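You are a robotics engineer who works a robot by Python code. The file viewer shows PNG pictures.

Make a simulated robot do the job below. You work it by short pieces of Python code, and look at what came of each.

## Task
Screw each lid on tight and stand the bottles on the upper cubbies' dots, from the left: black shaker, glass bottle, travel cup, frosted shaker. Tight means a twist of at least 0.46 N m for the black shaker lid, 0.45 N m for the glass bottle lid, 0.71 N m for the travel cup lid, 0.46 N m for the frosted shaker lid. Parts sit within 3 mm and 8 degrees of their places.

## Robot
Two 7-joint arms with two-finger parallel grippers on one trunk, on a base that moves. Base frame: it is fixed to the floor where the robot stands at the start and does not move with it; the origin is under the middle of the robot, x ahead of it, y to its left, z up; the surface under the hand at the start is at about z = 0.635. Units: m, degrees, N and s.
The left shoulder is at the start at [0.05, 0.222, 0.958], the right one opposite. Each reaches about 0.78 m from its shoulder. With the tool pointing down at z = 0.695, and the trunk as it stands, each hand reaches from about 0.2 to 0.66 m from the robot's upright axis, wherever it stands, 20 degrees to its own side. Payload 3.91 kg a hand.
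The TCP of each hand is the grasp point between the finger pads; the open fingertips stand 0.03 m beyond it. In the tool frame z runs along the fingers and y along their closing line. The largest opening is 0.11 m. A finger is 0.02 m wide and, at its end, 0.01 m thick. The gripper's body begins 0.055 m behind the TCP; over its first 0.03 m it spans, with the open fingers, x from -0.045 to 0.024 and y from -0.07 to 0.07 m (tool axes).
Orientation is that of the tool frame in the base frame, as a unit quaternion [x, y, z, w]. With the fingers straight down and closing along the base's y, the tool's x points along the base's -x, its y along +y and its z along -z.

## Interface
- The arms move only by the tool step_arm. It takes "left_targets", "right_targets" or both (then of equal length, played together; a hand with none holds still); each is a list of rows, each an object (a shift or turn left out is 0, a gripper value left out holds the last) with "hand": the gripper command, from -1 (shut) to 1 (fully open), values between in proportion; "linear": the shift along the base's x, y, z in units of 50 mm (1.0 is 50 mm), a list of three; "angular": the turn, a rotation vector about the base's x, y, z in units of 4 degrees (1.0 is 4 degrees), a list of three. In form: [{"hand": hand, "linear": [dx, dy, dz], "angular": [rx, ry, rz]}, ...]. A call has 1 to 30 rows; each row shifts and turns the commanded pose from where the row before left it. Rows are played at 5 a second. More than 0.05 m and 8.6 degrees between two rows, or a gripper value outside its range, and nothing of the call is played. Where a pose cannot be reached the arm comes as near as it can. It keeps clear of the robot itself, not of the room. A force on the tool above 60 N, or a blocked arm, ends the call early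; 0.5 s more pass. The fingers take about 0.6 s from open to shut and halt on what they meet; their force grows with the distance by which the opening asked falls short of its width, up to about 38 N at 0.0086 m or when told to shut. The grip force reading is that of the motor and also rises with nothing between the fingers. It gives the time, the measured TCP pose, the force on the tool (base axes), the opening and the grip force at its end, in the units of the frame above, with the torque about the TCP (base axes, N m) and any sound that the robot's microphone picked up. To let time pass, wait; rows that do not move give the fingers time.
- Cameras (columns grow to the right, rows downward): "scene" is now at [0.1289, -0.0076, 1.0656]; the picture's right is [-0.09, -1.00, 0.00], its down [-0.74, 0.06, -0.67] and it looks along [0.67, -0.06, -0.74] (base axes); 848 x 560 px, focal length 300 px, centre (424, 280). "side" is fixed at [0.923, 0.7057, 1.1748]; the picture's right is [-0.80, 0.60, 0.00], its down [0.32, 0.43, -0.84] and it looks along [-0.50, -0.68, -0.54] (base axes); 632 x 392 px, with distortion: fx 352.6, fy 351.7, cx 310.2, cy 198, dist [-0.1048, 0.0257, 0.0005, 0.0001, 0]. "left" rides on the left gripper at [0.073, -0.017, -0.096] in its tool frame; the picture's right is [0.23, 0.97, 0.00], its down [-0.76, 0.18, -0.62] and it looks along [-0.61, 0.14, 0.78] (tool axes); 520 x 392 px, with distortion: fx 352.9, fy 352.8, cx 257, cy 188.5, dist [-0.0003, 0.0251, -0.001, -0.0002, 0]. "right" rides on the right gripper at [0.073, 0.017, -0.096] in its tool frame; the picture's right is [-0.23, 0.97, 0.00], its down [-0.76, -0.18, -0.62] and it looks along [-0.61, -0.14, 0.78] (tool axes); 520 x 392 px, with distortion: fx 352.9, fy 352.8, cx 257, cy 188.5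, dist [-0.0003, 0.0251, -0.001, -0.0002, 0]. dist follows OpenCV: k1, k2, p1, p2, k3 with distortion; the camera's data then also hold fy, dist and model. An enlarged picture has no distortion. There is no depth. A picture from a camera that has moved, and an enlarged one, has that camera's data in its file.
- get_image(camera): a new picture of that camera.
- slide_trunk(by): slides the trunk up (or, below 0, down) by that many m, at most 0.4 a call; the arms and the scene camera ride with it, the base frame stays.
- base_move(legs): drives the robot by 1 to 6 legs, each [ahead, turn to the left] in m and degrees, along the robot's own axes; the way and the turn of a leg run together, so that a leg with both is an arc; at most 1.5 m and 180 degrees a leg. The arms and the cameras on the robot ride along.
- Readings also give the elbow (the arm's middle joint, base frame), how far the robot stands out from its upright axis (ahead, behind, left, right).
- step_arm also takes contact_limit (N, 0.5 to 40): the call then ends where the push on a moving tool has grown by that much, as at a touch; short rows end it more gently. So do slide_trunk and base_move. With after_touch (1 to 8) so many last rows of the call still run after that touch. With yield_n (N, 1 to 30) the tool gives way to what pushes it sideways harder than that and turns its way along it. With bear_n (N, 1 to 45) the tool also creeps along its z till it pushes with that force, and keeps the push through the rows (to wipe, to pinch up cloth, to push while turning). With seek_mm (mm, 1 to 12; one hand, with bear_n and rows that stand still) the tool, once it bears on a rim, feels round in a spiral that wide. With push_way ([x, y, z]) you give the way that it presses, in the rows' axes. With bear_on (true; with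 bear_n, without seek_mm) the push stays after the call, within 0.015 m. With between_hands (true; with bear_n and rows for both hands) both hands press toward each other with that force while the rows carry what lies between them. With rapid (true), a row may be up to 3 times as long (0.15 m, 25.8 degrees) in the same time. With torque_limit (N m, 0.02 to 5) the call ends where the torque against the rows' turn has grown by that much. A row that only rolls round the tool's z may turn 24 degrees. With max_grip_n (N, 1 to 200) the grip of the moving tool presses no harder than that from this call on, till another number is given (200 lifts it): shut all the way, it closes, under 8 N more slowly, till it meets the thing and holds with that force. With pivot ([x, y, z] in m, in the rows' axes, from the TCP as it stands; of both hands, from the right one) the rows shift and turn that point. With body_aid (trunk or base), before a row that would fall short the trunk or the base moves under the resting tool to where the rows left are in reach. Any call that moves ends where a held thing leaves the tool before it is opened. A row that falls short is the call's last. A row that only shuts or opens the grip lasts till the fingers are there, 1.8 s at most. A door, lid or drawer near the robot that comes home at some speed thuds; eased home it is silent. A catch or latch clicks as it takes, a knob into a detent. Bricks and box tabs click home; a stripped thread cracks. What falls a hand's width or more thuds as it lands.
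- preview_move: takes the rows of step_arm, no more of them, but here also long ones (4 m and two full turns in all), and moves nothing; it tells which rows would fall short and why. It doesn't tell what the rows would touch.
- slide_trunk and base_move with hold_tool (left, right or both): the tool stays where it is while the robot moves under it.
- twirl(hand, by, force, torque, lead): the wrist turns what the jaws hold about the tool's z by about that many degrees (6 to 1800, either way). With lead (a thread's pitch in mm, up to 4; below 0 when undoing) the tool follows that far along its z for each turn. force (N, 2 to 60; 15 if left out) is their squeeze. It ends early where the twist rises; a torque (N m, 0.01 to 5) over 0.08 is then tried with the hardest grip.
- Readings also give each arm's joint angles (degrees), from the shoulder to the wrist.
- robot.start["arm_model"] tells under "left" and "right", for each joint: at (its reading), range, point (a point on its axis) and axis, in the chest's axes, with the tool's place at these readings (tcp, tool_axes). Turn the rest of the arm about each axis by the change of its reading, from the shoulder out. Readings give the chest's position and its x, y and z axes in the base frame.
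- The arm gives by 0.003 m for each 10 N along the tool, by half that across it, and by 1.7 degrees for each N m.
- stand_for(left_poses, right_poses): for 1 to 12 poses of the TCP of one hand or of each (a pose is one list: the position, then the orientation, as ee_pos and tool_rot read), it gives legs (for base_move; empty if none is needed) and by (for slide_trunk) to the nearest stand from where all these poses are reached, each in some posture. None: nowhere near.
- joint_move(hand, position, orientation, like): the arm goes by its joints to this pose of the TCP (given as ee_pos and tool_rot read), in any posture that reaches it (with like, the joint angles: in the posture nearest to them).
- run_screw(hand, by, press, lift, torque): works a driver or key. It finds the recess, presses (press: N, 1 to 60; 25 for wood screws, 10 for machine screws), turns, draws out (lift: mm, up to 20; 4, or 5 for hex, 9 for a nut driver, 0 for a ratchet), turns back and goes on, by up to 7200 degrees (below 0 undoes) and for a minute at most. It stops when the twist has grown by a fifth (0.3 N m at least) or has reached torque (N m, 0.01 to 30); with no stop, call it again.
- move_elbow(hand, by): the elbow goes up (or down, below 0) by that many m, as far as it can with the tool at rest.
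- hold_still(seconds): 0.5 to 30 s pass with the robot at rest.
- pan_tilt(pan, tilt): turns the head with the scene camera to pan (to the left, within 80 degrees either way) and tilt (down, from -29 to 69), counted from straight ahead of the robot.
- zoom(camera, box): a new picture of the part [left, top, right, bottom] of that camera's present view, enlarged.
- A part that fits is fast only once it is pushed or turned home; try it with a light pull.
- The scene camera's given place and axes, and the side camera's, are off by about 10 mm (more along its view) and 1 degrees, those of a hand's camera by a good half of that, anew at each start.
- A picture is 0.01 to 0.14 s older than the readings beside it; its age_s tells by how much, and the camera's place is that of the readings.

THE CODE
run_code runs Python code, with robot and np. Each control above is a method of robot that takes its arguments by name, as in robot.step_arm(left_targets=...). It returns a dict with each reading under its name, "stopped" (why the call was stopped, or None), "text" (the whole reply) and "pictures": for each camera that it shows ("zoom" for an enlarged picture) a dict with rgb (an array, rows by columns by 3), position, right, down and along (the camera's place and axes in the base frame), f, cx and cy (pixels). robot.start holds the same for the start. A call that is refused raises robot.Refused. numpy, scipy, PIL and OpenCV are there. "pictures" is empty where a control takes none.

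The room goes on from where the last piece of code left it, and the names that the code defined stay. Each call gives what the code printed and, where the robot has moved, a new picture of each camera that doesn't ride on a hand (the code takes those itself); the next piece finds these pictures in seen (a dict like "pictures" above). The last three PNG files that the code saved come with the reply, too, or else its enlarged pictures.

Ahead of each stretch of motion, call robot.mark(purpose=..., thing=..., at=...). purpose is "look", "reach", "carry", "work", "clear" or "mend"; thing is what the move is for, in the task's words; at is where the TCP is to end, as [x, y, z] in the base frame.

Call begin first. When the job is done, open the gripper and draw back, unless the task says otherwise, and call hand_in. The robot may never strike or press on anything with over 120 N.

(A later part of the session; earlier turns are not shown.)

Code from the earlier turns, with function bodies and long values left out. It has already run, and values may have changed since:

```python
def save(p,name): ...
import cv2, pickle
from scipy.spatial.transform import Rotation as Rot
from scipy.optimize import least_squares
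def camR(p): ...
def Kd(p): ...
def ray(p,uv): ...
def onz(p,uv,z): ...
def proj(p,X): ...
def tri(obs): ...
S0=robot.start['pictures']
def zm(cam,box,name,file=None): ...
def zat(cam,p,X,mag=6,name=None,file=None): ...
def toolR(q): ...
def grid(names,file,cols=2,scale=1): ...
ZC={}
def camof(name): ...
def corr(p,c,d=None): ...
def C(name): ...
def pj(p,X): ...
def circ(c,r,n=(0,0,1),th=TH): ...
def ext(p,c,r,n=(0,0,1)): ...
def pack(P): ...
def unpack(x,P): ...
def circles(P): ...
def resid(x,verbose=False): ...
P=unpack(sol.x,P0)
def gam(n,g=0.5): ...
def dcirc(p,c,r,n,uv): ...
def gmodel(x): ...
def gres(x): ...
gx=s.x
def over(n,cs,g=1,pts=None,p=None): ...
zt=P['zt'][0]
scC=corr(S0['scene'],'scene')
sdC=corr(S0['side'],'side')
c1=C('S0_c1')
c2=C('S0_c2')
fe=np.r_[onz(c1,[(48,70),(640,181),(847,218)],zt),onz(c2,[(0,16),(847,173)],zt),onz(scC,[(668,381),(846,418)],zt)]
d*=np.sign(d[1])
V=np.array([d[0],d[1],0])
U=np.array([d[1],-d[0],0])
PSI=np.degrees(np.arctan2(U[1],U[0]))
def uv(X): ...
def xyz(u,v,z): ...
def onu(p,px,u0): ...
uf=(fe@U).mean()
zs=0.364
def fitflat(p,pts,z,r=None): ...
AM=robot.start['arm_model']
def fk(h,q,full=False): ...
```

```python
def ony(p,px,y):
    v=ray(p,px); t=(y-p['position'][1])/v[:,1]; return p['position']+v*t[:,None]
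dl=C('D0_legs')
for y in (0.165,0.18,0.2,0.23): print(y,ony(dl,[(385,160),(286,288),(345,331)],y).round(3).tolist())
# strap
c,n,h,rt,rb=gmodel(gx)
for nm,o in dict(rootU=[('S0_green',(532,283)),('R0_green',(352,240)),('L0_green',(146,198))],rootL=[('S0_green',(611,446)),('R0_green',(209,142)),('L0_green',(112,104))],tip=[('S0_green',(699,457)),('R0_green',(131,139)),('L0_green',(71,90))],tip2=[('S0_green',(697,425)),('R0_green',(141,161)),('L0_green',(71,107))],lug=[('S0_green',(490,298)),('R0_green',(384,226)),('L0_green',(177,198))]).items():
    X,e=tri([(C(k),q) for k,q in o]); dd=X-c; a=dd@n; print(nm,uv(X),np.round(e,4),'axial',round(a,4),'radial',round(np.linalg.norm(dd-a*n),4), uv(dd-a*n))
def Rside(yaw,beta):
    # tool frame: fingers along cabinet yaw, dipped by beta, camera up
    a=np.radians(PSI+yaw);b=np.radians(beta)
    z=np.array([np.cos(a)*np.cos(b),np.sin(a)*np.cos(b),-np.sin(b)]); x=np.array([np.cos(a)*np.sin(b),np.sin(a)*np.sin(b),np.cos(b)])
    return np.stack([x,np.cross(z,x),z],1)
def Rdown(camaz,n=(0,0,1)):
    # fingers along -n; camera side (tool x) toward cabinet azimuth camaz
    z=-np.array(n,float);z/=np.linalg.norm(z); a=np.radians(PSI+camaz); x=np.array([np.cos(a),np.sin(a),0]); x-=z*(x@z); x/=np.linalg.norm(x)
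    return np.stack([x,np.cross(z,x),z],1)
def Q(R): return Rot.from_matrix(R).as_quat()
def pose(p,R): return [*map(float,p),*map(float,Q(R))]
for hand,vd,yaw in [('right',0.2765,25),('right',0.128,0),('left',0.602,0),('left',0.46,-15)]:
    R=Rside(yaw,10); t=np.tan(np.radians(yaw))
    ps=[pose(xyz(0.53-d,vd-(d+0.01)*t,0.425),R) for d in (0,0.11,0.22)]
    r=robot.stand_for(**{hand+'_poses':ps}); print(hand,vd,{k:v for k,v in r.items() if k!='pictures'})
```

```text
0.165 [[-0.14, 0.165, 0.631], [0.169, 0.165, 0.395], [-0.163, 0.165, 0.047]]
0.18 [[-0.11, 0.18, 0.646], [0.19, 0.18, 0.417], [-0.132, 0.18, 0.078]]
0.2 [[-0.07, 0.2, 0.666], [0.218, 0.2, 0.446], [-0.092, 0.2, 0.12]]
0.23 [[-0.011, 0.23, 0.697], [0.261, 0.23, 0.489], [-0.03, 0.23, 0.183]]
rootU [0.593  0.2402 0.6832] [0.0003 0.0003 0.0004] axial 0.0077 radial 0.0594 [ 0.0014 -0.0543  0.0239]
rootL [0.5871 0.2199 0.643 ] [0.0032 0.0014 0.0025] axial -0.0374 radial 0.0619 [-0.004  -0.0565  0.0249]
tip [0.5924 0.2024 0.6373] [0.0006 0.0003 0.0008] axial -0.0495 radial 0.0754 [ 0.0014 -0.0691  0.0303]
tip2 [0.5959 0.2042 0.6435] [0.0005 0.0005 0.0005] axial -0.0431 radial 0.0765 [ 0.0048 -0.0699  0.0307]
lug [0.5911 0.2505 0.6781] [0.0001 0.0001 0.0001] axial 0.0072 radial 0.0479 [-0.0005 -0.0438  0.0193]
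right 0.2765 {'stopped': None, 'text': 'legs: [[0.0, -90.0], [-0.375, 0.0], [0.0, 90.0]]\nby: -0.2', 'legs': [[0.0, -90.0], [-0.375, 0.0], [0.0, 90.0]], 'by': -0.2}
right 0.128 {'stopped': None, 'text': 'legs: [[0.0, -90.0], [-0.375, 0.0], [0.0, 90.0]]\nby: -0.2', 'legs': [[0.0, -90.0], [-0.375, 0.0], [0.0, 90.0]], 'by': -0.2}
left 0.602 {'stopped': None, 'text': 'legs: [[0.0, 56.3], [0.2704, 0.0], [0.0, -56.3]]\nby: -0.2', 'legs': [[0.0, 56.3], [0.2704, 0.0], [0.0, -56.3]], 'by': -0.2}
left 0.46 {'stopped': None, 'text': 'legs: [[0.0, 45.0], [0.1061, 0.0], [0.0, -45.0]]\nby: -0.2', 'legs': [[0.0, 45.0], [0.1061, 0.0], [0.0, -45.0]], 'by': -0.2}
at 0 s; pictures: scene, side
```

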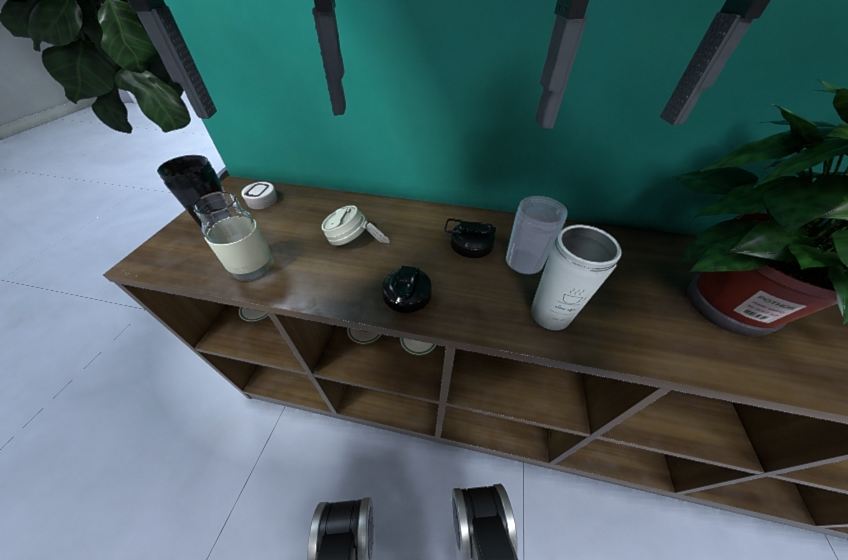

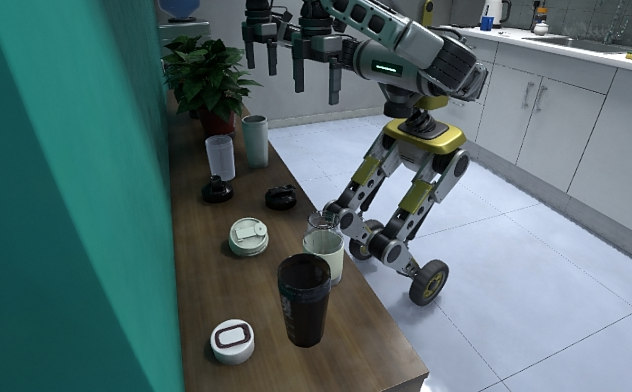

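```python
from scipy.interpolate import CubicSpline, PchipInterpolator
from scipy.spatial.transform import RotationSpline, Slerp
ST=dict(robot.start); LOG=[]
def upd(r,show=True):
    global ST
    ST={**ST,**{k:v for k,v in r.items() if k not in('pictures',)}}; LOG.append({k:v for k,v in r.items() if k!='pictures'})
    if show: print(r['text'])
    return r
def cur(h): return np.array(ST[h+'_ee_pos'],float), toolR(ST[h+'_tool_rot'])
def chest(ub=None,vb=None,psi=None,z=0.9585):
    if ub is None: return np.array(ST['chest position'],float), np.array(ST['chest axes'],float).T
    return xyz(ub,vb,z), Rot.from_euler('z',PSI+psi,degrees=True).as_matrix()
def ik(h,q,p,R,ch,it=60):
    q=np.array(q,float); lo,hi=np.array(AM[h]['range']).T
    p=ch[1].T@(p-ch[0]); R=ch[1].T@R
    for _ in range(it):
        T,TR,pts,ax=fk(h,q,True)
        e=np.r_[p-T,0.2*Rot.from_matrix(R@TR.T).as_rotvec()]
        if np.linalg.norm(e)<2e-4: break
        J=np.r_[np.cross(ax,T-pts).T,0.2*ax.T]
        m=np.minimum(q-lo,hi-q); w=np.clip(m/25,0.05,1)
        Jw=J*w; dq=w*(Jw.T@np.linalg.solve(Jw@Jw.T+1e-4*np.eye(6),e))
        dq*=min(1,0.2/np.abs(dq).max()); q=np.clip(q+np.degrees(dq),lo,hi)
    return q,np.linalg.norm(e),ch[1]@pts[3]+ch[0]
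def path(wps,n=None,vmax=0.042,wmax=7.8,ease=True):
    """wps: list of (p,R); smooth curve through them; returns dense sampler and needed rows"""
    ps=np.array([w[0] for w in wps]); Rs=Rot.from_matrix(np.array([w[1] for w in wps]))
    seg=[max(np.linalg.norm(ps[i+1]-ps[i])/vmax,np.degrees((Rs[i+1]*Rs[i].inv()).magnitude())/wmax,1e-3) for i in range(len(ps)-1)]
    s=np.r_[0,np.cumsum(seg)]; ss=np.linspace(0,s[-1],400)
    pu=PchipInterpolator(s,uv(ps))(ss); pp=np.outer(pu[:,0],U)+np.outer(pu[:,1],V)+np.outer(pu[:,2],[0,0,1])
    rr=Slerp(s,Rs)(np.clip(ss,0,s[-1]))
    c=np.r_[0,np.cumsum(np.maximum(np.maximum(np.linalg.norm(np.diff(pp,axis=0),axis=1)/vmax,np.degrees((rr[1:]*rr[:-1].inv()).magnitude())/wmax),1e-9))]
    need=int(np.ceil(c[-1]+(1.5 if ease else 0)-1e-6))
    if n is None: return max(need,1)
    w=np.ones(n)
    if ease and n>=4: w[0]=w[-1]=0.4; w[1]=w[-2]=0.85
    f=np.r_[0,np.cumsum(w)]/w.sum()*c[-1]; k=np.interp(f,c,np.arange(400))
    P_=np.stack([np.interp(k,np.arange(400),pp[:,j]) for j in range(3)],1)
    return P_,Slerp(np.arange(400),rr)(np.clip(k,0,399))
def torows(P_,R_,hand=None):
    rows=[]
    for i in range(1,len(P_)):
        r={'linear':((P_[i]-P_[i-1])/0.05).tolist(),'angular':(np.degrees((R_[i]*R_[i-1].inv()).as_rotvec())/4).tolist()}
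        if hand is not None: r['hand']=float(hand[i-1] if hasattr(hand,'__len__') else hand)
        rows.append(r)
    return rows
def sim(h,wps,ch,q=None,n=30,every=5):
    q=ST[h+'_joint angles'] if q is None else q
    P_,R_=path(wps,n)
    for i in range(1,n+1):
        q,e,el=ik(h,q,P_[i],R_[i].as_matrix(),ch)
        if i%every==0 or e>2e-3: print(i,uv(P_[i]).round(3),q.round(0),round(e,4),'elbow',uv(el).round(3))
    return q
def ride(h,ch):
    c0=chest(); p,R=cur(h); M=ch[1]@c0[1].T
    return M@(p-c0[0])+ch[0],M@R
def W(w): return float(np.clip(w/0.055-1,-1,1))
T1=chest(0.02,0.002,-5)
pR,RR=ride('right',T1); pL,RL=ride('left',T1); print(uv(pR),uv(pL))
Rc=Rside(15,10); cupc=np.r_[P['cup'][:2],zt+0.046]; hz=lambda R:np.r_[R[:2,2],0]/np.linalg.norm(R[:2,2])
gc=cupc-0.015*hz(Rc)
for sgn in (1,-1):
    Rm=Rside(15,50)@Rot.from_euler('z',sgn*90,degrees=True).as_matrix()
    print('right',sgn); q=sim('right',[(pR,RR),(xyz(0.33,-0.22,0.87),Rm),(gc-0.10*hz(Rc)+[0,0,0.03],Rc),(gc,Rc)],T1)
c,n,h,rt,rb=gmodel(gx); gg=c+n*0.034; Rg=Rdown(-90,n)
print('left'); q=sim('left',[(pL,RL),(gg+n*0.08,Rg),(gg,Rg)],T1,every=10)
Rt=Rdown(-90); top=np.r_[P['cup'][:2],0.82]
q=sim('left',[(gg,Rg),(gg+[0,0,.1],Rg),(top+[0,0,0.08],Rt),(top,Rt)],T1,q,every=10)
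# leaves
for a,b in [((662,173),(236,68)),((683,200),(228,75)),((691,268),(229,122))]:
    X,e=tri([(scC,a),(sdC,b)]); print(uv(X),e)
```

```text
[ 0.4101 -0.2366  0.9833] [0.4822 0.064  0.9831]
right 1
5 [ 0.371 -0.235  0.957] [ 104.   50.  -66.  118.  -79.  115. -142.] 0.0 elbow [ 0.23  -0.455  1.015]
10 [ 0.341 -0.229  0.917] [  82.   54.  -46.  141.  -94.  114. -172.] 0.0018 elbow [ 0.216 -0.472  0.947]
11 [ 0.337 -0.227  0.908] [ 129.   63.  -99.  144.  -90.   85. -172.] 0.0175 elbow [ 0.149 -0.489  1.053]
12 [ 0.334 -0.225  0.898] [ 169.   47. -146.  144.  -91.   53. -172.] 0.0453 elbow [ 0.088 -0.436  1.164]
13 [ 0.332 -0.224  0.889] [ 168.   46. -147.  144.  -98.   50. -172.] 0.0672 elbow [ 0.093 -0.433  1.166]
14 [ 0.33  -0.222  0.879] [ 166.   46. -147.  144. -106.   48. -172.] 0.0875 elbow [ 0.101 -0.434  1.164]
15 [ 0.33  -0.22   0.869] [ 163.   45. -147.  144. -115.   47. -172.] 0.1052 elbow [ 0.11  -0.434  1.161]
16 [ 0.33  -0.217  0.858] [ 161.   42. -147.  144. -122.   48. -172.] 0.1133 elbow [ 0.123 -0.422  1.169]
17 [ 0.331 -0.214  0.847] [ 158.   39. -147.  144. -130.   50. -172.] 0.1201 elbow [ 0.14  -0.411  1.173]
18 [ 0.332 -0.21   0.834] [ 153.   36. -147.  144. -139.   55. -172.] 0.1248 elbow [ 0.164 -0.4    1.17 ]
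19 [ 0.333 -0.205  0.821] [ 145.   33. -147.  144. -149.   63. -172.] 0.1264 elbow [ 0.197 -0.39   1.158]
20 [ 0.335 -0.2    0.808] [ 134.   28. -147.  144. -159.   76. -172.] 0.1215 elbow [ 0.241 -0.372  1.134]
21 [ 0.337 -0.193  0.794] [ 125.   20. -147.  144. -164.   88. -172.] 0.1061 elbow [ 0.283 -0.336  1.108]
22 [ 0.34  -0.187  0.779] [ 118.   10. -147.  144. -164.   98. -172.] 0.0888 elbow [ 0.313 -0.29   1.084]
23 [ 0.344 -0.18   0.765] [ 114.    2. -147.  144. -164.  105. -172.] 0.0805 elbow [ 0.328 -0.25   1.064]
24 [ 0.348 -0.173  0.751] [ 111.   -4. -147.  144. -164.  109. -172.] 0.0853 elbow [ 0.334 -0.215  1.051]
25 [ 0.353 -0.165  0.737] [ 111.  -12. -147.  144. -162.  111. -172.] 0.0965 elbow [ 0.331 -0.176  1.047]
26 [ 0.358 -0.157  0.723] [ 113.  -21. -147.  144. -157.  109. -172.] 0.1082 elbow [ 0.318 -0.129  1.049]
27 [ 0.369 -0.147  0.708] [ 113.  -23. -147.  143. -157.  107. -172.] 0.1243 elbow [ 0.315 -0.12   1.051]
28 [ 0.409 -0.136  0.695] [ 115.  -23. -147.  136. -160.   99. -172.] 0.1446 elbow [ 0.312 -0.12   1.057]
29 [ 0.444 -0.128  0.687] [ 116.  -23. -147.  131. -162.   92. -172.] 0.1637 elbow [ 0.311 -0.12   1.06 ]
30 [ 0.46  -0.124  0.682] [ 116.  -23. -147.  128. -163.   90. -172.] 0.1732 elbow [ 0.311 -0.12   1.06 ]
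right -1
5 [ 0.367 -0.234  0.943] [ 81.  51. -41. 120. -80. 115. -87.] 0.0 elbow [ 0.227 -0.464  0.943]
10 [ 0.334 -0.225  0.894] [ 50.  48. -14. 144. -99. 115. -56.] 0.003 elbow [ 0.197 -0.456  0.843]
11 [ 0.331 -0.223  0.884] [  46.   47.  -12.  144. -103.  115.  -51.] 0.0192 elbow [ 0.193 -0.452  0.829]
12 [ 0.33  -0.221  0.873] [  42.   45.  -11.  144. -109.  115.  -47.] 0.0341 elbow [ 0.188 -0.446  0.814]
13 [ 0.33  -0.218  0.863] [  35.   41.   -7.  144. -114.  114.  -46.] 0.0432 elbow [ 0.178 -0.431  0.786]
14 [ 0.33  -0.216  0.852] [  27.   35.   -1.  144. -120.  114.  -48.] 0.0496 elbow [ 0.164 -0.406  0.752]
15 [ 0.331 -0.212  0.841] [  20.   27.    4.  144. -125.  114.  -51.] 0.0554 elbow [ 0.147 -0.371  0.718]
16 [ 0.332 -0.209  0.83 ] [  14.   17.    9.  144. -132.  114.  -57.] 0.0603 elbow [ 0.128 -0.322  0.688]
17 [ 0.333 -0.205  0.819] [   8.    4.   13.  144. -139.  114.  -66.] 0.0637 elbow [ 0.111 -0.255  0.668]
18 [ 0.334 -0.2    0.808] [   5.  -12.   19.  144. -146.  114.  -78.] 0.0648 elbow [ 0.099 -0.171  0.669]
19 [ 0.336 -0.195  0.796] [   1.  -23.   23.  144. -149.  109.  -85.] 0.0638 elbow [ 0.081 -0.117  0.681]
20 [ 0.339 -0.19   0.785] [  -8.  -23.   20.  144. -145.   97.  -81.] 0.0603 elbow [ 0.039 -0.113  0.682]
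21 [ 0.341 -0.185  0.773] [ -16.  -23.   17.  144. -142.   86.  -78.] 0.0528 elbow [ 0.002 -0.109  0.687]
22 [ 0.344 -0.179  0.762] [ -23.  -23.   14.  144. -141.   76.  -76.] 0.0413 elbow [-0.027 -0.105  0.696]
23 [ 0.348 -0.173  0.75 ] [ -28.  -23.   10.  144. -139.   67.  -73.] 0.0264 elbow [-0.05  -0.102  0.705]
24 [ 0.352 -0.166  0.739] [ -32.  -23.    7.  144. -139.   59.  -70.] 0.009 elbow [-0.066 -0.099  0.714]
25 [ 0.356 -0.16   0.728] [ -34.  -23.    4.  142. -137.   51.  -67.] 0.0002 elbow [-0.077 -0.097  0.72 ]
30 [ 0.46  -0.124  0.682] [ -17.  -23.    0.  118. -143.   36.  -60.] 0.0 elbow [ 0.    -0.103  0.69 ]
left
10 [0.545 0.243 0.945] [ 102.   43.  -74.   69.  100. -115.   64.] 0.0 elbow [0.329 0.389 1.011]
20 [0.586 0.329 0.834] [  75.   42.  -39.   53.   75. -115.   79.] 0.0 elbow [0.33  0.389 0.913]
30 [0.592 0.305 0.683] [  51.   17.   17.   54.   21. -114.   79.] 0.0001 elbow [0.328 0.29  0.794]
10 [0.568 0.217 0.839] [  67.   36.  -34.   76.   73. -115.  123.] 0.0 elbow [0.337 0.363 0.875]
20 [0.508 0.002 0.884] [  81.   13.  -53.   80.   77. -115.  156.] 0.0 elbow [0.384 0.243 0.923]
30 [ 0.475 -0.12   0.82 ] [  76.  -11.  -57.   65.   60. -115.  160.] 0.0002 elbow [0.365 0.123 0.899]
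[ 0.4996 -0.1674  0.9216] [0.02949874329386488, 0.029498743293865096]
[ 0.5171 -0.2166  0.8883] [0.03398152629849193, 0.03398152629849193]
[ 0.5334 -0.3027  0.7342] [0.00105440808180272, 0.0010544080818030656]
at 0 s; pictures: none, as the robot has not moved
```

```python
def leafmask(rgb):
    hsv=cv2.cvtColor(cv2.GaussianBlur(rgb,(3,3),0),cv2.COLOR_RGB2HSV).astype(int)
    m=((hsv[...,0]>38)&(hsv[...,0]<76)&(hsv[...,1]>70))
    return cv2.morphologyEx(m.astype(np.uint8),cv2.MORPH_CLOSE,np.ones((5,5),np.uint8))
g=np.stack(np.meshgrid(np.arange(0.25,0.76,0.01),np.arange(-0.7,-0.1,0.01),np.arange(0.66,1.1,0.01)),-1).reshape(-1,3)
X=np.outer(g[:,0],U)+np.outer(g[:,1],V)+np.outer(g[:,2],[0,0,1]); ok=np.ones(len(X),bool); ms=[]
for c_ in ['scene','side','right']:
    p=corr(S0[c_],c_); m=leafmask(p['rgb']); ms.append(np.where(m[...,None]>0,[255,0,255],p['rgb']).astype(np.uint8)); u=proj(p,X).round().astype(int); H,Wd=m.shape
    ins=(u[:,0]>=0)&(u[:,0]<Wd)&(u[:,1]>=0)&(u[:,1]<H); v=np.ones(len(X),bool) if c_=='right' else np.zeros(len(X),bool)
    v[ins]=m[u[ins,1],u[ins,0]]>0; ok&=v
grid(ms,'z1.png',2,0.8)
PL=g[ok]
for z0 in np.arange(0.66,1.05,0.05):
    s=PL[(PL[:,2]>=z0)&(PL[:,2]<z0+0.05)]
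    if len(s): print(round(z0,2),'umin',s[:,0].min().round(2),'at v',s[s[:,0].argmin(),1].round(2),'vmax',s[:,1].max().round(2),'at u',s[s[:,1].argmax(),0].round(2))
def postures(h,p,R,ch,n=60,seed=0):
    rng=np.random.default_rng(seed); lo,hi=np.array(AM[h]['range']).T; out=[]
    for _ in range(n):
        q0=rng.uniform(lo,hi); q0[0]=rng.uniform(-40,110);q0[1]=rng.uniform(-10,70);q0[2]=rng.uniform(-90,40)
        q,e,el=ik(h,q0,p,R,ch,100)
        if e<5e-4: out.append((q,uv(el)))
    return out
for q,el in sorted(postures('right',gc,Rc,T1,40),key=lambda a:a[0][1]): print(q.round(0),el.round(2))
```

```text
code15:9: RuntimeWarning: invalid value encountered in cast
  p=corr(S0[c_],c_); m=leafmask(p['rgb']); ms.append(np.where(m[...,None]>0,[255,0,255],p['rgb']).astype(np.uint8)); u=proj(p,X).round().astype(int); H,Wd=m.shape
0.66 umin 0.51 at v -0.53 vmax -0.31 at u 0.62
0.71 umin 0.47 at v -0.47 vmax -0.3 at u 0.55
0.76 umin 0.47 at v -0.44 vmax -0.25 at u 0.51
0.81 umin 0.45 at v -0.38 vmax -0.24 at u 0.5
0.86 umin 0.43 at v -0.29 vmax -0.19 at u 0.46
0.91 umin 0.47 at v -0.3 vmax -0.21 at u 0.5
0.96 umin 0.49 at v -0.26 vmax -0.23 at u 0.5
[ -17.  -21.   -1.  118. -144.   34.  -56.] [-0.   -0.11  0.69]
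[-17. -20.  -2. 118.  35. -34. 125.] [-0.   -0.12  0.69]
[ -17.  -18.   -3.  118. -146.   33.  -52.] [-0.   -0.13  0.68]
[ -17.  -16.   -5.  118. -148.   31.  -48.] [-0.   -0.14  0.68]
[ -16.  -15.   -5.  118. -149.   31.  -47.] [-0.   -0.14  0.68]
[-16. -12.  -7. 118.  29. -30. 138.] [-0.01 -0.15  0.67]
[ -15.   -4.  -12.  118. -161.   26.  -26.] [-0.   -0.19  0.67]
[ -15.   -4.  -12.  118. -161.   26.  -26.] [-0.   -0.19  0.67]
[-15.  -4. -12. 118.  19. -26. 155.] [-0.   -0.19  0.67]
[ -15.   -4.  -12.  118. -162.   26.  -25.] [-0.   -0.2   0.67]
[ -15.   -4.  -12.  118. -162.   26.  -25.] [-0.   -0.2   0.67]
[-15.  -2. -13. 118.  16. -26. 158.] [-0.   -0.2   0.67]
[-15.  -2. -13. 118.  16. -26. 158.] [-0.   -0.2   0.67]
[-14.   1. -15. 118.  12. -25. 166.] [-0.   -0.22  0.66]
[-13.   3. -16. 118.   8. -24. 171.] [ 0.   -0.23  0.66]
[ -11.   10.  -21.  118.   -5.  -24. -170.] [ 0.01 -0.26  0.67]
[ -10.   11.  -22.  118.   -6.  -24. -168.] [ 0.01 -0.27  0.67]
[ -10.   11.  -22.  118.   -7.  -24. -166.] [ 0.01 -0.27  0.67]
[ -8.  16. -27. 118. 164.  26.  27.] [ 0.02 -0.3   0.67]
[ -8.  16. -27. 118. 164.  26.  27.] [ 0.02 -0.3   0.67]
[ -8.  16. -27. 118. 164.  26.  27.] [ 0.02 -0.3   0.67]
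[ -8.  17. -27. 118. 164.  26.  28.] [ 0.02 -0.3   0.67]
[ -7.  17. -27. 118. 162.  26.  30.] [ 0.03 -0.3   0.67]
[  -5.   21.  -31.  118.  -24.  -27. -141.] [ 0.03 -0.32  0.68]
[   1.   29.  -39.  118.  -33.  -32. -124.] [ 0.06 -0.36  0.69]
[  2.  30. -41. 118. 146.  33.  59.] [ 0.06 -0.36  0.7 ]
[   7.   35.  -48.  118.  -38.  -37. -112.] [ 0.08 -0.38  0.71]
[  14.   39.  -56.  118.  -41.  -41. -104.] [ 0.1  -0.4   0.72]
[  61.   43. -111.  118.  -40.  -66.  -69.] [ 0.23 -0.43  0.84]
[ 25.  43. -69. 118. 138.  48.  87.] [ 0.14 -0.42  0.75]
[ 29.  44. -74. 118. -43. -50. -90.] [ 0.15 -0.43  0.76]
[ 29.  44. -75. 118. -43. -50. -90.] [ 0.15 -0.43  0.76]
[ 35.  45. -81. 118. -43. -53. -86.] [ 0.16 -0.43  0.78]
[ 38.  45. -85. 118. -43. -54. -84.] [ 0.17 -0.43  0.78]
[ 43.  45. -91. 118. -42. -57. -81.] [ 0.19 -0.43  0.8 ]
at 0 s; pictures: z1.png
```

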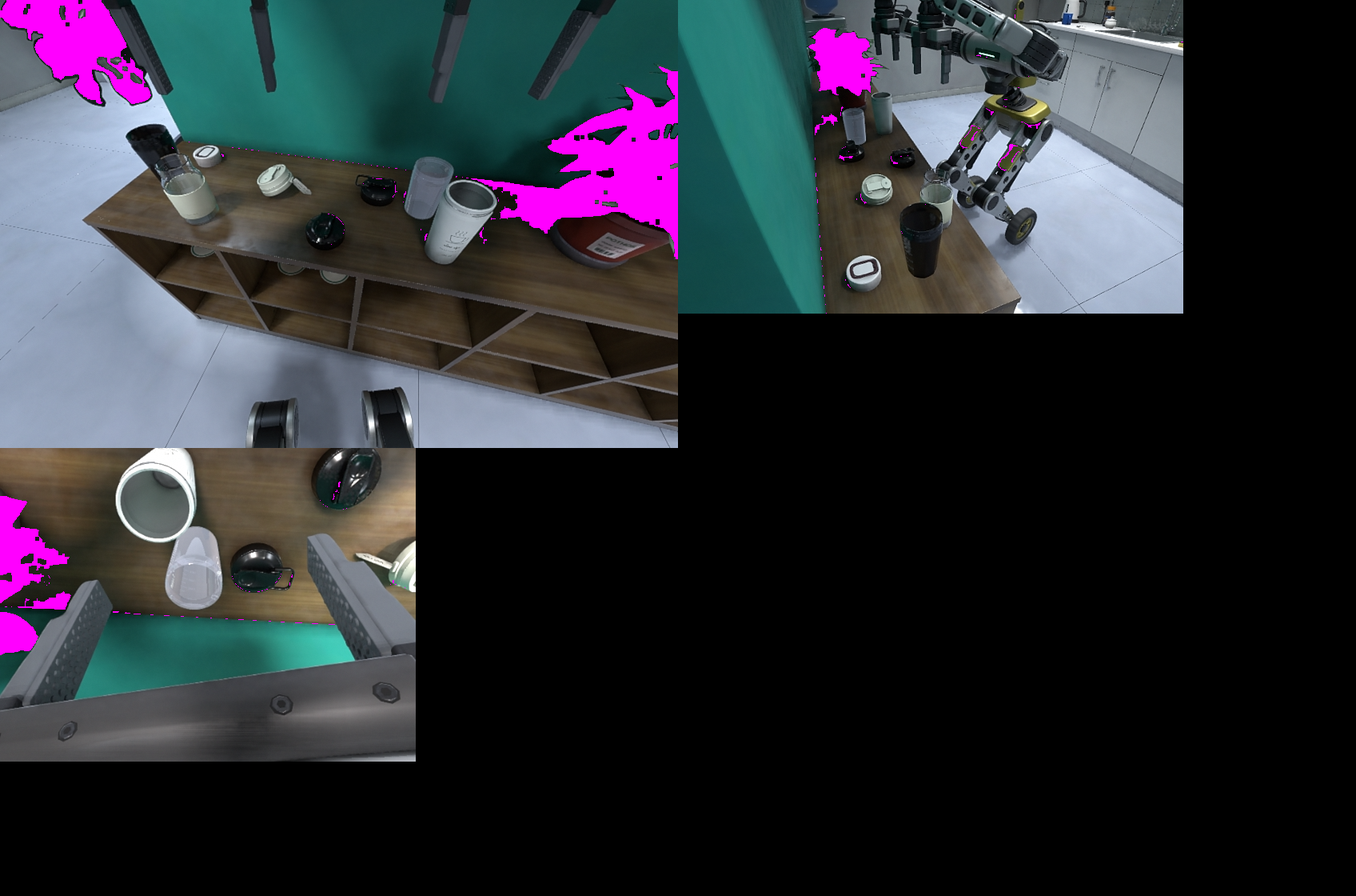

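```python
def handpts(w=0.11):
    pts=[]
    for sy in (-1,1):
        for z in np.linspace(-0.055,0.03,6):
            for x in (-.01,.01):
                for y in (w/2,w/2+0.012): pts.append([x,sy*y,z])
    for x in (-0.024,0.024):
        for y in np.linspace(-0.07,0.07,7):
            for z in (-0.055,-0.085,-0.11): pts.append([x,y if z>-0.1 else y*0.8,z])
    for y in (-.025,.025):
        for z in (-0.055,-0.11): pts.append([-0.045,y,z])
    for z in (-0.12,-0.15,-0.19):
        for a in np.arange(8)*np.pi/4: pts.append([0.045*np.cos(a),0.045*np.sin(a),z])
    for y in (-0.04,0.04):
        for x,z in ((0.09,-0.083),(0.056,-0.108),(0.11,-0.11),(0.08,-0.135)): pts.append([x,y,z])
    return np.array(pts)
OBJ={'cup':(P['cup'][:2],0.042,0.80),'frost':(P['frost'][:2],0.041,0.763),'black':(P['black'][:2],0.043,0.79),'glass':(P['glass'][:2],0.041,0.784),
     'A':(P['A'][:2],0.045,0.69),'B':(P['B'][:2],0.05,0.69),'W':(P['W'][:2],0.036,0.667),'green':(gx[:2],0.05,0.705)}
def boxd(q,lo,hi): 
    d=np.maximum(np.array(lo)-q,q-np.array(hi)); return np.linalg.norm(np.maximum(d,0),axis=1)+np.minimum(d.max(1),0)
BOXES={'top':([0.387,-1.5,0.614],[0.758,0.71,0.6364]),'shelf':([0.387,-1.5,0.348],[0.758,0.71,0.364]),'sideL':([0.387,0.689,0],[0.758,0.706,0.63]),'div1':([0.387,0.358,0],[0.758,0.374,0.63]),'div2':([0.387,0.029,0],[0.758,0.045,0.63]),'wall':([0.758,-2,0],[1,0.71,3])}
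def clear(X,rad=0,skip=()):
    X=np.array(X).reshape(-1,3); q=uv(X); o={}
    for k,(c,r,t) in OBJ.items():
        if k in skip: continue
        dr=np.linalg.norm(X[:,:2]-c,axis=1)-r; b=zt if t>zt else zs; dz=np.maximum(X[:,2]-t,b-X[:,2])
        o[k]=(np.hypot(np.maximum(dr,0),np.maximum(dz,0))+np.minimum(np.maximum(dr,dz),0)-rad).min()
    for k,(lo,hi) in BOXES.items():
        if k not in skip: o[k]=(boxd(q,lo,hi)-rad).min()
    o['plant']=np.sqrt(((q[:,None]-PL[None,::5])**2).sum(2)).min()-np.max(rad)
    k=min(o,key=o.get); return k,round(float(o[k]),3)
def armclear(h,q,ch,w=0.11,skip=()):
    T,TR,pts,ax=fk(h,q,True); T=ch[1]@T+ch[0]; TR=ch[1]@TR; pts=pts@ch[1].T+ch[0]
    links=np.r_[np.linspace(pts[1],pts[3],5),np.linspace(pts[3],pts[5],7)]
    return T,TR,clear(T+handpts(w)@TR.T,0,skip),clear(links,0.055)
def jsim(h,q0,q1,ch,n=12,w=0.11,skip=()):
    for s in np.linspace(0,1,n+1):
        q=np.array(q0)*(1-s)+np.array(q1)*s; T,TR,a,b=armclear(h,q,ch,w,skip); print(round(s,2),uv(T).round(3),uv(TR[:,2]).round(2),a,b)
pre=gc-0.10*hz(Rc)+[0,0,0.035]
qpre,e,el=ik('right',[10,45,-70,135,-40,-45,-95],pre,Rc,T1); print(qpre,e,uv(el))
jsim('right',ST['right_joint angles'],qpre,T1)
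```

```text
[  7.7939  55.2555 -63.9275 137.8722 -50.1093 -52.7123 -95.3851] 5.700439888244742e-05 [ 0.0636 -0.4601  0.7771]
0.0 [ 0.411 -0.236  0.984] [ 0. -0. -1.] ('plant', 0.073) ('plant', 0.173)
0.08 [ 0.422 -0.193  0.934] [-0.01  0.22 -0.98] ('plant', 0.027) ('plant', 0.126)
0.17 [ 0.424 -0.15   0.894] [-0.03  0.43 -0.9 ] ('plant', 0.022) ('plant', 0.085)
0.25 [ 0.42  -0.11   0.865] [-0.04  0.62 -0.78] ('plant', 0.018) ('plant', 0.057)
0.33 [ 0.414 -0.077  0.845] [-0.02  0.78 -0.62] ('plant', 0.02) ('plant', 0.027)
0.42 [ 0.408 -0.051  0.834] [ 0.03  0.9  -0.44] ('plant', 0.017) ('plant', 0.002)
0.5 [ 0.404 -0.037  0.826] [ 0.13  0.96 -0.27] ('cup', 0.015) ('plant', 0.017)
0.58 [ 0.404 -0.032  0.819] [ 0.26  0.96 -0.11] ('cup', 0.014) ('plant', 0.054)
0.67 [ 0.404 -0.039  0.81 ] [ 0.43  0.9  -0.  ] ('cup', 0.01) ('cup', 0.08)
0.75 [ 0.404 -0.056  0.795] [0.6  0.8  0.05] ('cup', 0.01) ('cup', 0.108)
0.83 [ 0.399 -0.082  0.774] [0.76 0.64 0.03] ('cup', -0.019) ('top', 0.132)
0.92 [ 0.387 -0.114  0.747] [ 0.89  0.46 -0.05] ('cup', 0.003) ('top', 0.152)
1.0 [ 0.364 -0.15   0.717] [ 0.95  0.25 -0.17] ('cup', 0.058) ('top', 0.179)
at 0 s; pictures: none, as the robot has not moved
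```

```python
def jclear(h,q0,q1,ch,n=10,w=0.11,skip=()):
    m=(9,None)
    for s in np.linspace(0,1,n+1):
        q=np.array(q0)*(1-s)+np.array(q1)*s; T,TR,a,b=armclear(h,q,ch,w,skip)
        m=min(m,(a[1]+(0.015 if a[0]=='plant' else 0),a[0]),(b[1]+(0.015 if b[0]=='plant' else 0),'link '+b[0]),key=lambda t:t[0])
    return m
import itertools,time
t0=time.time();res=[]
for psi,ub in [(-5,0.02),(-12,0.0),(-20,-0.02)]:
    ch=chest(ub,0,psi)
    for yaw,back,up,seed in itertools.product((25,45),(0.12,0.16),(0.03,0.10),([0,30,-45,135,-35,-40,-115],[20,60,-75,135,-50,-45,-90])):
        R_=Rside(yaw,10); p_=cupc-(back+0.015)*hz(R_)+[0,0,up]
        q,e,el=ik('right',seed,p_,R_,ch)
        if e<1e-3: res.append((jclear('right',ST['right_joint angles'],q,ch),psi,ub,yaw,back,up,q.round(0)))
res.sort(key=lambda a:-a[0][0])
for r in res[:16]: print(r)
print(time.time()-t0)
```

```text
((0.081, 'plant'), -20, -0.02, 25, 0.16, 0.1, array([  41.,   61.,  -75.,  138.,  -21.,  -31., -102.]))
((0.07200000000000001, 'plant'), -20, -0.02, 25, 0.16, 0.1, array([  21.,   56.,  -53.,  138.,   -4.,  -28., -126.]))
((0.067, 'plant'), -20, -0.02, 45, 0.16, 0.1, array([ 47.,  64., -69., 117., -33.,  14., -84.]))
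((0.061, 'plant'), -12, 0.0, 25, 0.12, 0.1, array([  10.,   58.,  -45.,  141.,  -12.,  -32., -121.]))
((0.061, 'top'), -20, -0.02, 45, 0.16, 0.03, array([  39.,   59.,  -70.,  109.,  -14.,   16., -111.]))
((0.057, 'plant'), -20, -0.02, 45, 0.16, 0.1, array([  63.,   66.,  -88.,  117.,    2.,   12., -115.]))
((0.051, 'plant'), -20, -0.02, 25, 0.12, 0.1, array([  28.,   48.,  -58.,  132.,   -1.,  -31., -130.]))
((0.05, 'plant'), -12, 0.0, 45, 0.16, 0.1, array([  16.,   78.,  -43.,  127.,  -11.,   11., -107.]))
((0.05, 'cup'), -20, -0.02, 25, 0.16, 0.03, array([  10.,   51.,  -52.,  128.,  -21.,  -18., -120.]))
((0.05, 'cup'), -20, -0.02, 45, 0.16, 0.03, array([ 19.,  52., -44., 109., -54.,  24., -79.]))
((0.049, 'cup'), -20, -0.02, 25, 0.12, 0.1, array([  46.,   53.,  -77.,  132.,  -15.,  -33., -106.]))
((0.048, 'plant'), -20, -0.02, 45, 0.12, 0.1, array([ 60.,  58., -83., 114., -20.,   7., -93.]))
((0.040999999999999995, 'plant'), -12, 0.0, 45, 0.16, 0.1, array([ -5.,  66., -16., 127., -58.,  19., -65.]))
((0.039, 'plant'), -12, 0.0, 45, 0.12, 0.1, array([  43.,   72.,  -69.,  125.,    0.,    5., -116.]))
((0.039, 'plant'), -20, -0.02, 45, 0.12, 0.1, array([  67.,   58.,  -92.,  114.,   11.,    7., -123.]))
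((0.037, 'cup'), -12, 0.0, 45, 0.16, 0.03, array([   3.,   66.,  -35.,  118.,  -23.,   17., -107.]))
3.9176523685455322
at 0 s; pictures: none, as the robot has not moved
```

```python
Rc=Rside(22,10); gc=cupc-0.015*hz(Rc)
robot.mark(purpose="reach",thing="travel cup",at=gc.tolist())
r=upd(robot.base_move(legs=[[0.0,-37.0]]))
def base_now():
    c,R=chest(); return uv(c).round(4), round(np.degrees(np.arctan2(R[1,0],R[0,0]))-PSI,2)
print(base_now())
def snap(cam):
    return robot.get_image(camera=cam)['pictures'][cam]
def zc(cam,X,mag,name):
    p=snap(cam); ZC[name]=cam; zat(cam,corr(p,cam),X,mag,name); return name
zc('scene',P['cup'][:3],6,'S1_cup'); zc('scene',gx[:3],6,'S1_green')
c,n,h,rt,rb=gmodel(gx)
grid([over('S1_cup',[(P['cup'][:3],P['cup'][3]),(P['frost'][:3],P['frost'][3])]),over('S1_green',[(c,rb,n),(c+n*h,rt,n)])],'z1.png',2)
```

```text
time: 2.2
left_ee_pos: [0.4273, -0.1856, 0.9828]
left_tool_rot: [0.313, 0.95, 0.001, 0.0]
left_force: [0.1, 0.1, -0.5]
left_wrist_torque: [0.04, -0.03, 0.0]
left_gripper_width: 0.1103
left_grasp_force: 0.1
left_joint angles: [107.1, 23.4, -73.4, 80.4, 102.9, -115.2, 62.3]
left_elbow: [0.4467, 0.0724, 1.0446]
right_ee_pos: [0.2099, -0.4062, 0.9829]
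right_tool_rot: [0.311, 0.95, 0.0, 0.0]
right_force: [-0.4, 0.5, 0.5]
right_wrist_torque: [0.02, -0.01, -0.04]
right_gripper_width: 0.1098
right_grasp_force: 0.1
right_joint angles: [111.0, 43.8, -76.7, 96.4, -70.1, 115.2, -121.1]
right_elbow: [-0.0367, -0.4862, 1.0427]
trunk travel left (down, up): [-0.2, 0.282]
robot x, y, heading: [-0.0034, 0.0018, -36.4]
stands out: [0.5, 0.293, 0.393, 0.482]
chest position: [0.0003, 0.0006, 0.9585]
chest axes: [[0.8052, -0.593, 0.0], [0.593, 0.8052, -0.0001], [0.0001, 0.0001, 1.0]]
head pan, tilt: [-4.9, 47.7]
(array([0.0001, 0.0007, 0.9585]), np.float64(-19.1))
at 2 s; pictures: scene, side, z1.png
```

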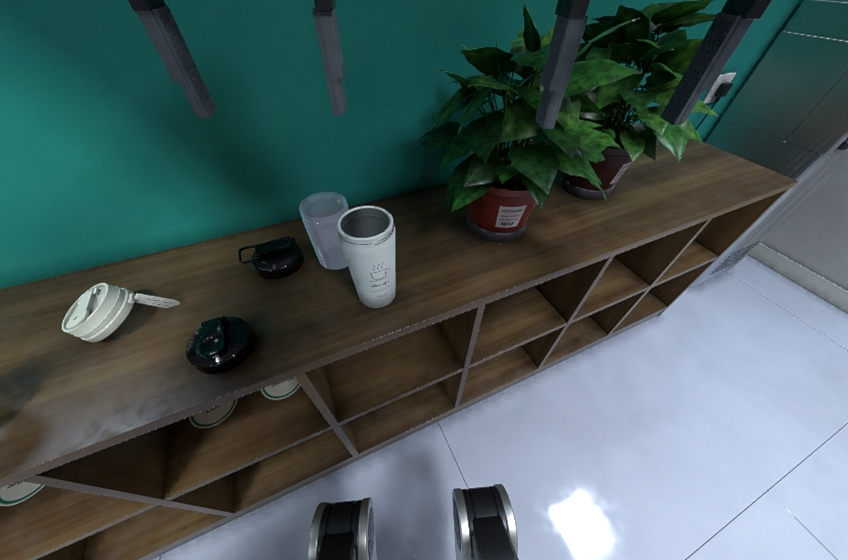

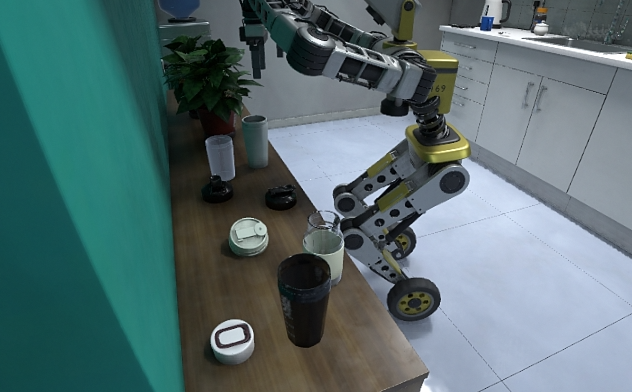

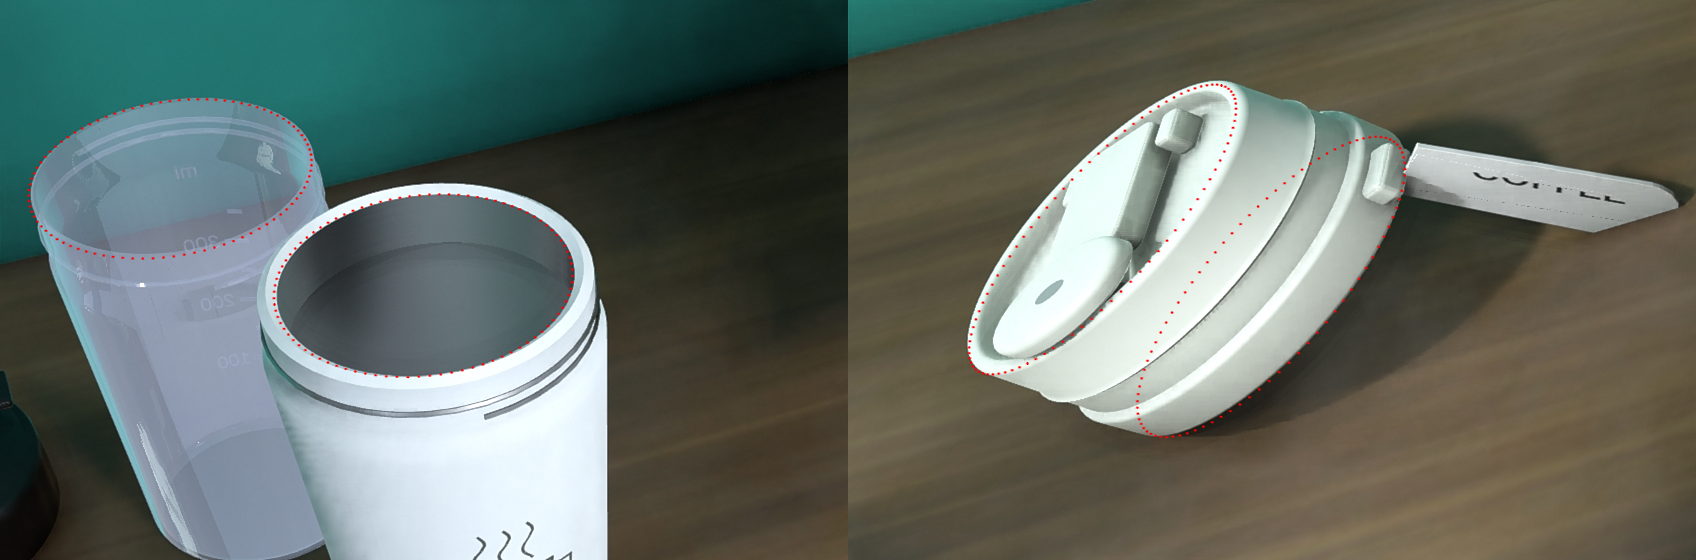

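```python
ch=chest()
best=[]
for back,up in [(0.15,0.09),(0.15,0.06),(0.13,0.08)]:
  for seed in ([15,50,-50,138,-15,-28,-122],[35,58,-72,138,-25,-33,-102]):
    p_=cupc-(back+0.015)*hz(Rc)+[0,0,up]
    q,e,el=ik('right',seed,p_,Rc,ch); print(back,up,q.round(0),round(e,4),uv(el).round(2),jclear('right',ST['right_joint angles'],q,ch,20))
pre=cupc-0.165*hz(Rc)+[0,0,0.07]
qpre,e,el=ik('right',[30,55,-70,138,-25,-33,-102],pre,Rc,ch); print(qpre)
jsim('right',ST['right_joint angles'],qpre,ch)
q=sim('right',[(pre,Rc),(gc-0.06*hz(Rc)+[0,0,0.008],Rc),(gc,Rc)],ch,qpre,n=6,every=2)
```

```text
0.15 0.09 [  13.   54.  -52.  141.  -14.  -33. -123.] 0.0001 [-0.05 -0.46  0.78] (0.07, 'plant')
0.15 0.09 [  33.   59.  -73.  141.  -27.  -37. -103.] 0.0 [-0.02 -0.49  0.82] (0.055, 'cup')
0.15 0.06 [   7.   52.  -51.  137.  -20.  -28. -122.] 0.0001 [-0.06 -0.45  0.76] (0.05, 'cup')
0.15 0.06 [  27.   58.  -72.  137.  -35.  -34. -100.] 0.0001 [-0.02 -0.48  0.81] (0.036, 'cup')
0.13 0.08 [  16.   50.  -54.  137.  -14.  -33. -125.] 0.0 [-0.03 -0.45  0.76] (0.049, 'cup')
0.13 0.08 [  34.   55.  -74.  137.  -26.  -37. -104.] 0.0 [ 0.   -0.48  0.81] (0.039, 'cup')
[  26.2407   57.8602  -69.8259  138.1684  -31.1024  -34.4923 -102.9431]
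0.0 [ 0.322 -0.326  0.983] [-0. -0. -1.] ('plant', 0.122) ('plant', 0.232)
0.08 [ 0.336 -0.288  0.94 ] [ 0.02  0.2  -0.98] ('plant', 0.091) ('plant', 0.194)
0.17 [ 0.342 -0.248  0.907] [ 0.03  0.41 -0.91] ('plant', 0.083) ('plant', 0.164)
0.25 [ 0.344 -0.21   0.883] [ 0.04  0.59 -0.8 ] ('plant', 0.078) ('plant', 0.138)
0.33 [ 0.342 -0.177  0.867] [ 0.07  0.75 -0.66] ('plant', 0.064) ('plant', 0.111)
0.42 [ 0.341 -0.15   0.859] [ 0.13  0.86 -0.49] ('plant', 0.065) ('plant', 0.093)
0.5 [ 0.341 -0.131  0.854] [ 0.21  0.92 -0.32] ('plant', 0.071) ('plant', 0.092)
0.58 [ 0.343 -0.122  0.85 ] [ 0.32  0.93 -0.17] ('plant', 0.066) ('plant', 0.106)
0.67 [ 0.346 -0.122  0.843] [ 0.46  0.89 -0.06] ('plant', 0.07) ('plant', 0.13)
0.75 [ 0.347 -0.129  0.83 ] [0.6 0.8 0. ] ('cup', 0.055) ('plant', 0.16)
0.83 [ 0.346 -0.143  0.811] [0.74 0.67 0.  ] ('cup', 0.044) ('plant', 0.192)
0.92 [ 0.338 -0.162  0.784] [ 0.85  0.53 -0.06] ('cup', 0.066) ('top', 0.208)
1.0 [ 0.322 -0.182  0.752] [ 0.91  0.37 -0.17] ('top', 0.102) ('top', 0.227)
2 [ 0.353 -0.17   0.719] [  26.   50.  -71.  128.  -34.  -32. -103.] 0.0 elbow [-0.004 -0.461  0.777]
4 [ 0.417 -0.144  0.688] [  31.   37.  -72.  112.  -33.  -28. -104.] 0.0 elbow [ 0.047 -0.424  0.748]
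6 [ 0.461 -0.126  0.682] [  36.   29.  -73.  103.  -30.  -27. -104.] 0.0 elbow [ 0.085 -0.4    0.743]
at 2 s; pictures: none, as the robot has not moved
```

```python
pre=cupc-0.165*hz(Rc)+[0,0,0.085]
qpre,e,el=ik('right',[26,58,-68,138,-25,-33,-108],pre,Rc,ch); print(qpre,jclear('right',ST['right_joint angles'],qpre,ch,20))
r=upd(robot.joint_move(hand='right',position=pre.tolist(),orientation=Q(Rc).tolist(),like=qpre.tolist()))
def plan(left=None,right=None,lh=None,rh=None,n=None,**kw):
    w={h:[cur(h)]+list(x) for h,x in(('left',left),('right',right)) if x is not None}
    n=n or max(path(x,**kw) for x in w.values()); out={}
    for h,x in w.items():
        hv={'left':lh,'right':rh}[h]
        if isinstance(hv,tuple): hv=np.linspace(hv[0],hv[1],n+1)[1:]
        out[h+'_targets']=torows(*path(x,n,**kw),hv)
    return out
def prev(a):
    t=robot.preview_move(**a)['text']; print(len(list(a.values())[0]),'rows:',t); return t
gg=c+n*0.034; Rg=Rdown(-90,n)
a=plan(left=[(gg+n*0.075,Rg)],right=[(gc-0.075*hz(Rc)+[0,0,0.008],Rc)]); prev(a)
prev(plan(left=[(gg+n*0.075,Rg),(gg,Rg)],right=[(gc-0.075*hz(Rc)+[0,0,0.008],Rc),(gc,Rc)]))
q=sim('left',[cur('left'),(gg+n*0.075,Rg),(gg,Rg)],ch,every=5)
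zc('right',P['cup'][:3]-[0,0,0.1],1.0,'R1')
grid([over('R1',[(P['cup'][:3],P['cup'][3]),([*P['cup'][:2],zt],P['cup'][5])])],'z1.png',1,1.5)
```

```text
[  25.8912   57.9698  -66.8259  140.3587  -25.4387  -35.3803 -107.4636] (0.055, 'cup')
time: 6.1
left_ee_pos: [0.4271, -0.186, 0.9827]
left_tool_rot: [0.313, 0.95, 0.001, 0.0]
left_force: [0.1, 0.2, 0.2]
left_wrist_torque: [0.01, 0.03, -0.03]
left_gripper_width: 0.1103
left_grasp_force: 0.1
left_joint angles: [107.1, 23.4, -73.3, 80.4, 102.9, -115.2, 62.3]
left_elbow: [0.4467, 0.0724, 1.0446]
right_ee_pos: [0.2538, -0.2696, 0.7681]
right_tool_rot: [0.765, 0.031, 0.643, -0.027]
right_force: [-0.1, 0.5, 0.1]
right_wrist_torque: [0.03, -0.01, -0.01]
right_gripper_width: 0.1098
right_grasp_force: 0.0
right_joint angles: [26.8, 58.1, -67.8, 140.4, -26.1, -35.7, -106.4]
right_elbow: [-0.1688, -0.4527, 0.8074]
trunk travel left (down, up): [-0.2, 0.282]
robot x, y, heading: [-0.0034, 0.0018, -36.4]
stands out: [0.5, 0.293, 0.393, 0.53]
chest position: [0.0002, 0.0006, 0.9585]
chest axes: [[0.805, -0.5933, 0.0], [0.5933, 0.805, 0.0], [0.0, 0.0, 1.0]]
head pan, tilt: [-4.9, 47.7]
16 rows: every row is in reach
19 rows: every row is in reach
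5 [0.492 0.054 0.978] [ 108.   41.  -76.   86.  107. -115.   64.] 0.0 elbow [0.39  0.293 1.037]
10 [0.529 0.173 0.955] [ 107.   58.  -79.   83.  106. -115.   64.] 0.0 elbow [0.356 0.368 1.014]
15 [0.562 0.266 0.908] [  93.   66.  -68.   73.   99. -115.   68.] 0.0 elbow [0.337 0.399 0.974]
20 [0.583 0.316 0.845] [  67.   65.  -37.   64.   86. -114.   78.] 0.0 elbow [0.333 0.399 0.919]
25 [0.592 0.335 0.772] [  45.   55.   -4.   61.   67. -114.   90.] 0.0 elbow [0.329 0.378 0.85 ]
30 [0.592 0.305 0.683] [  36.   36.   19.   63.   42. -114.   87.] 0.0 elbow [0.325 0.315 0.778]
at 6 s; pictures: scene, side, z1.png
```

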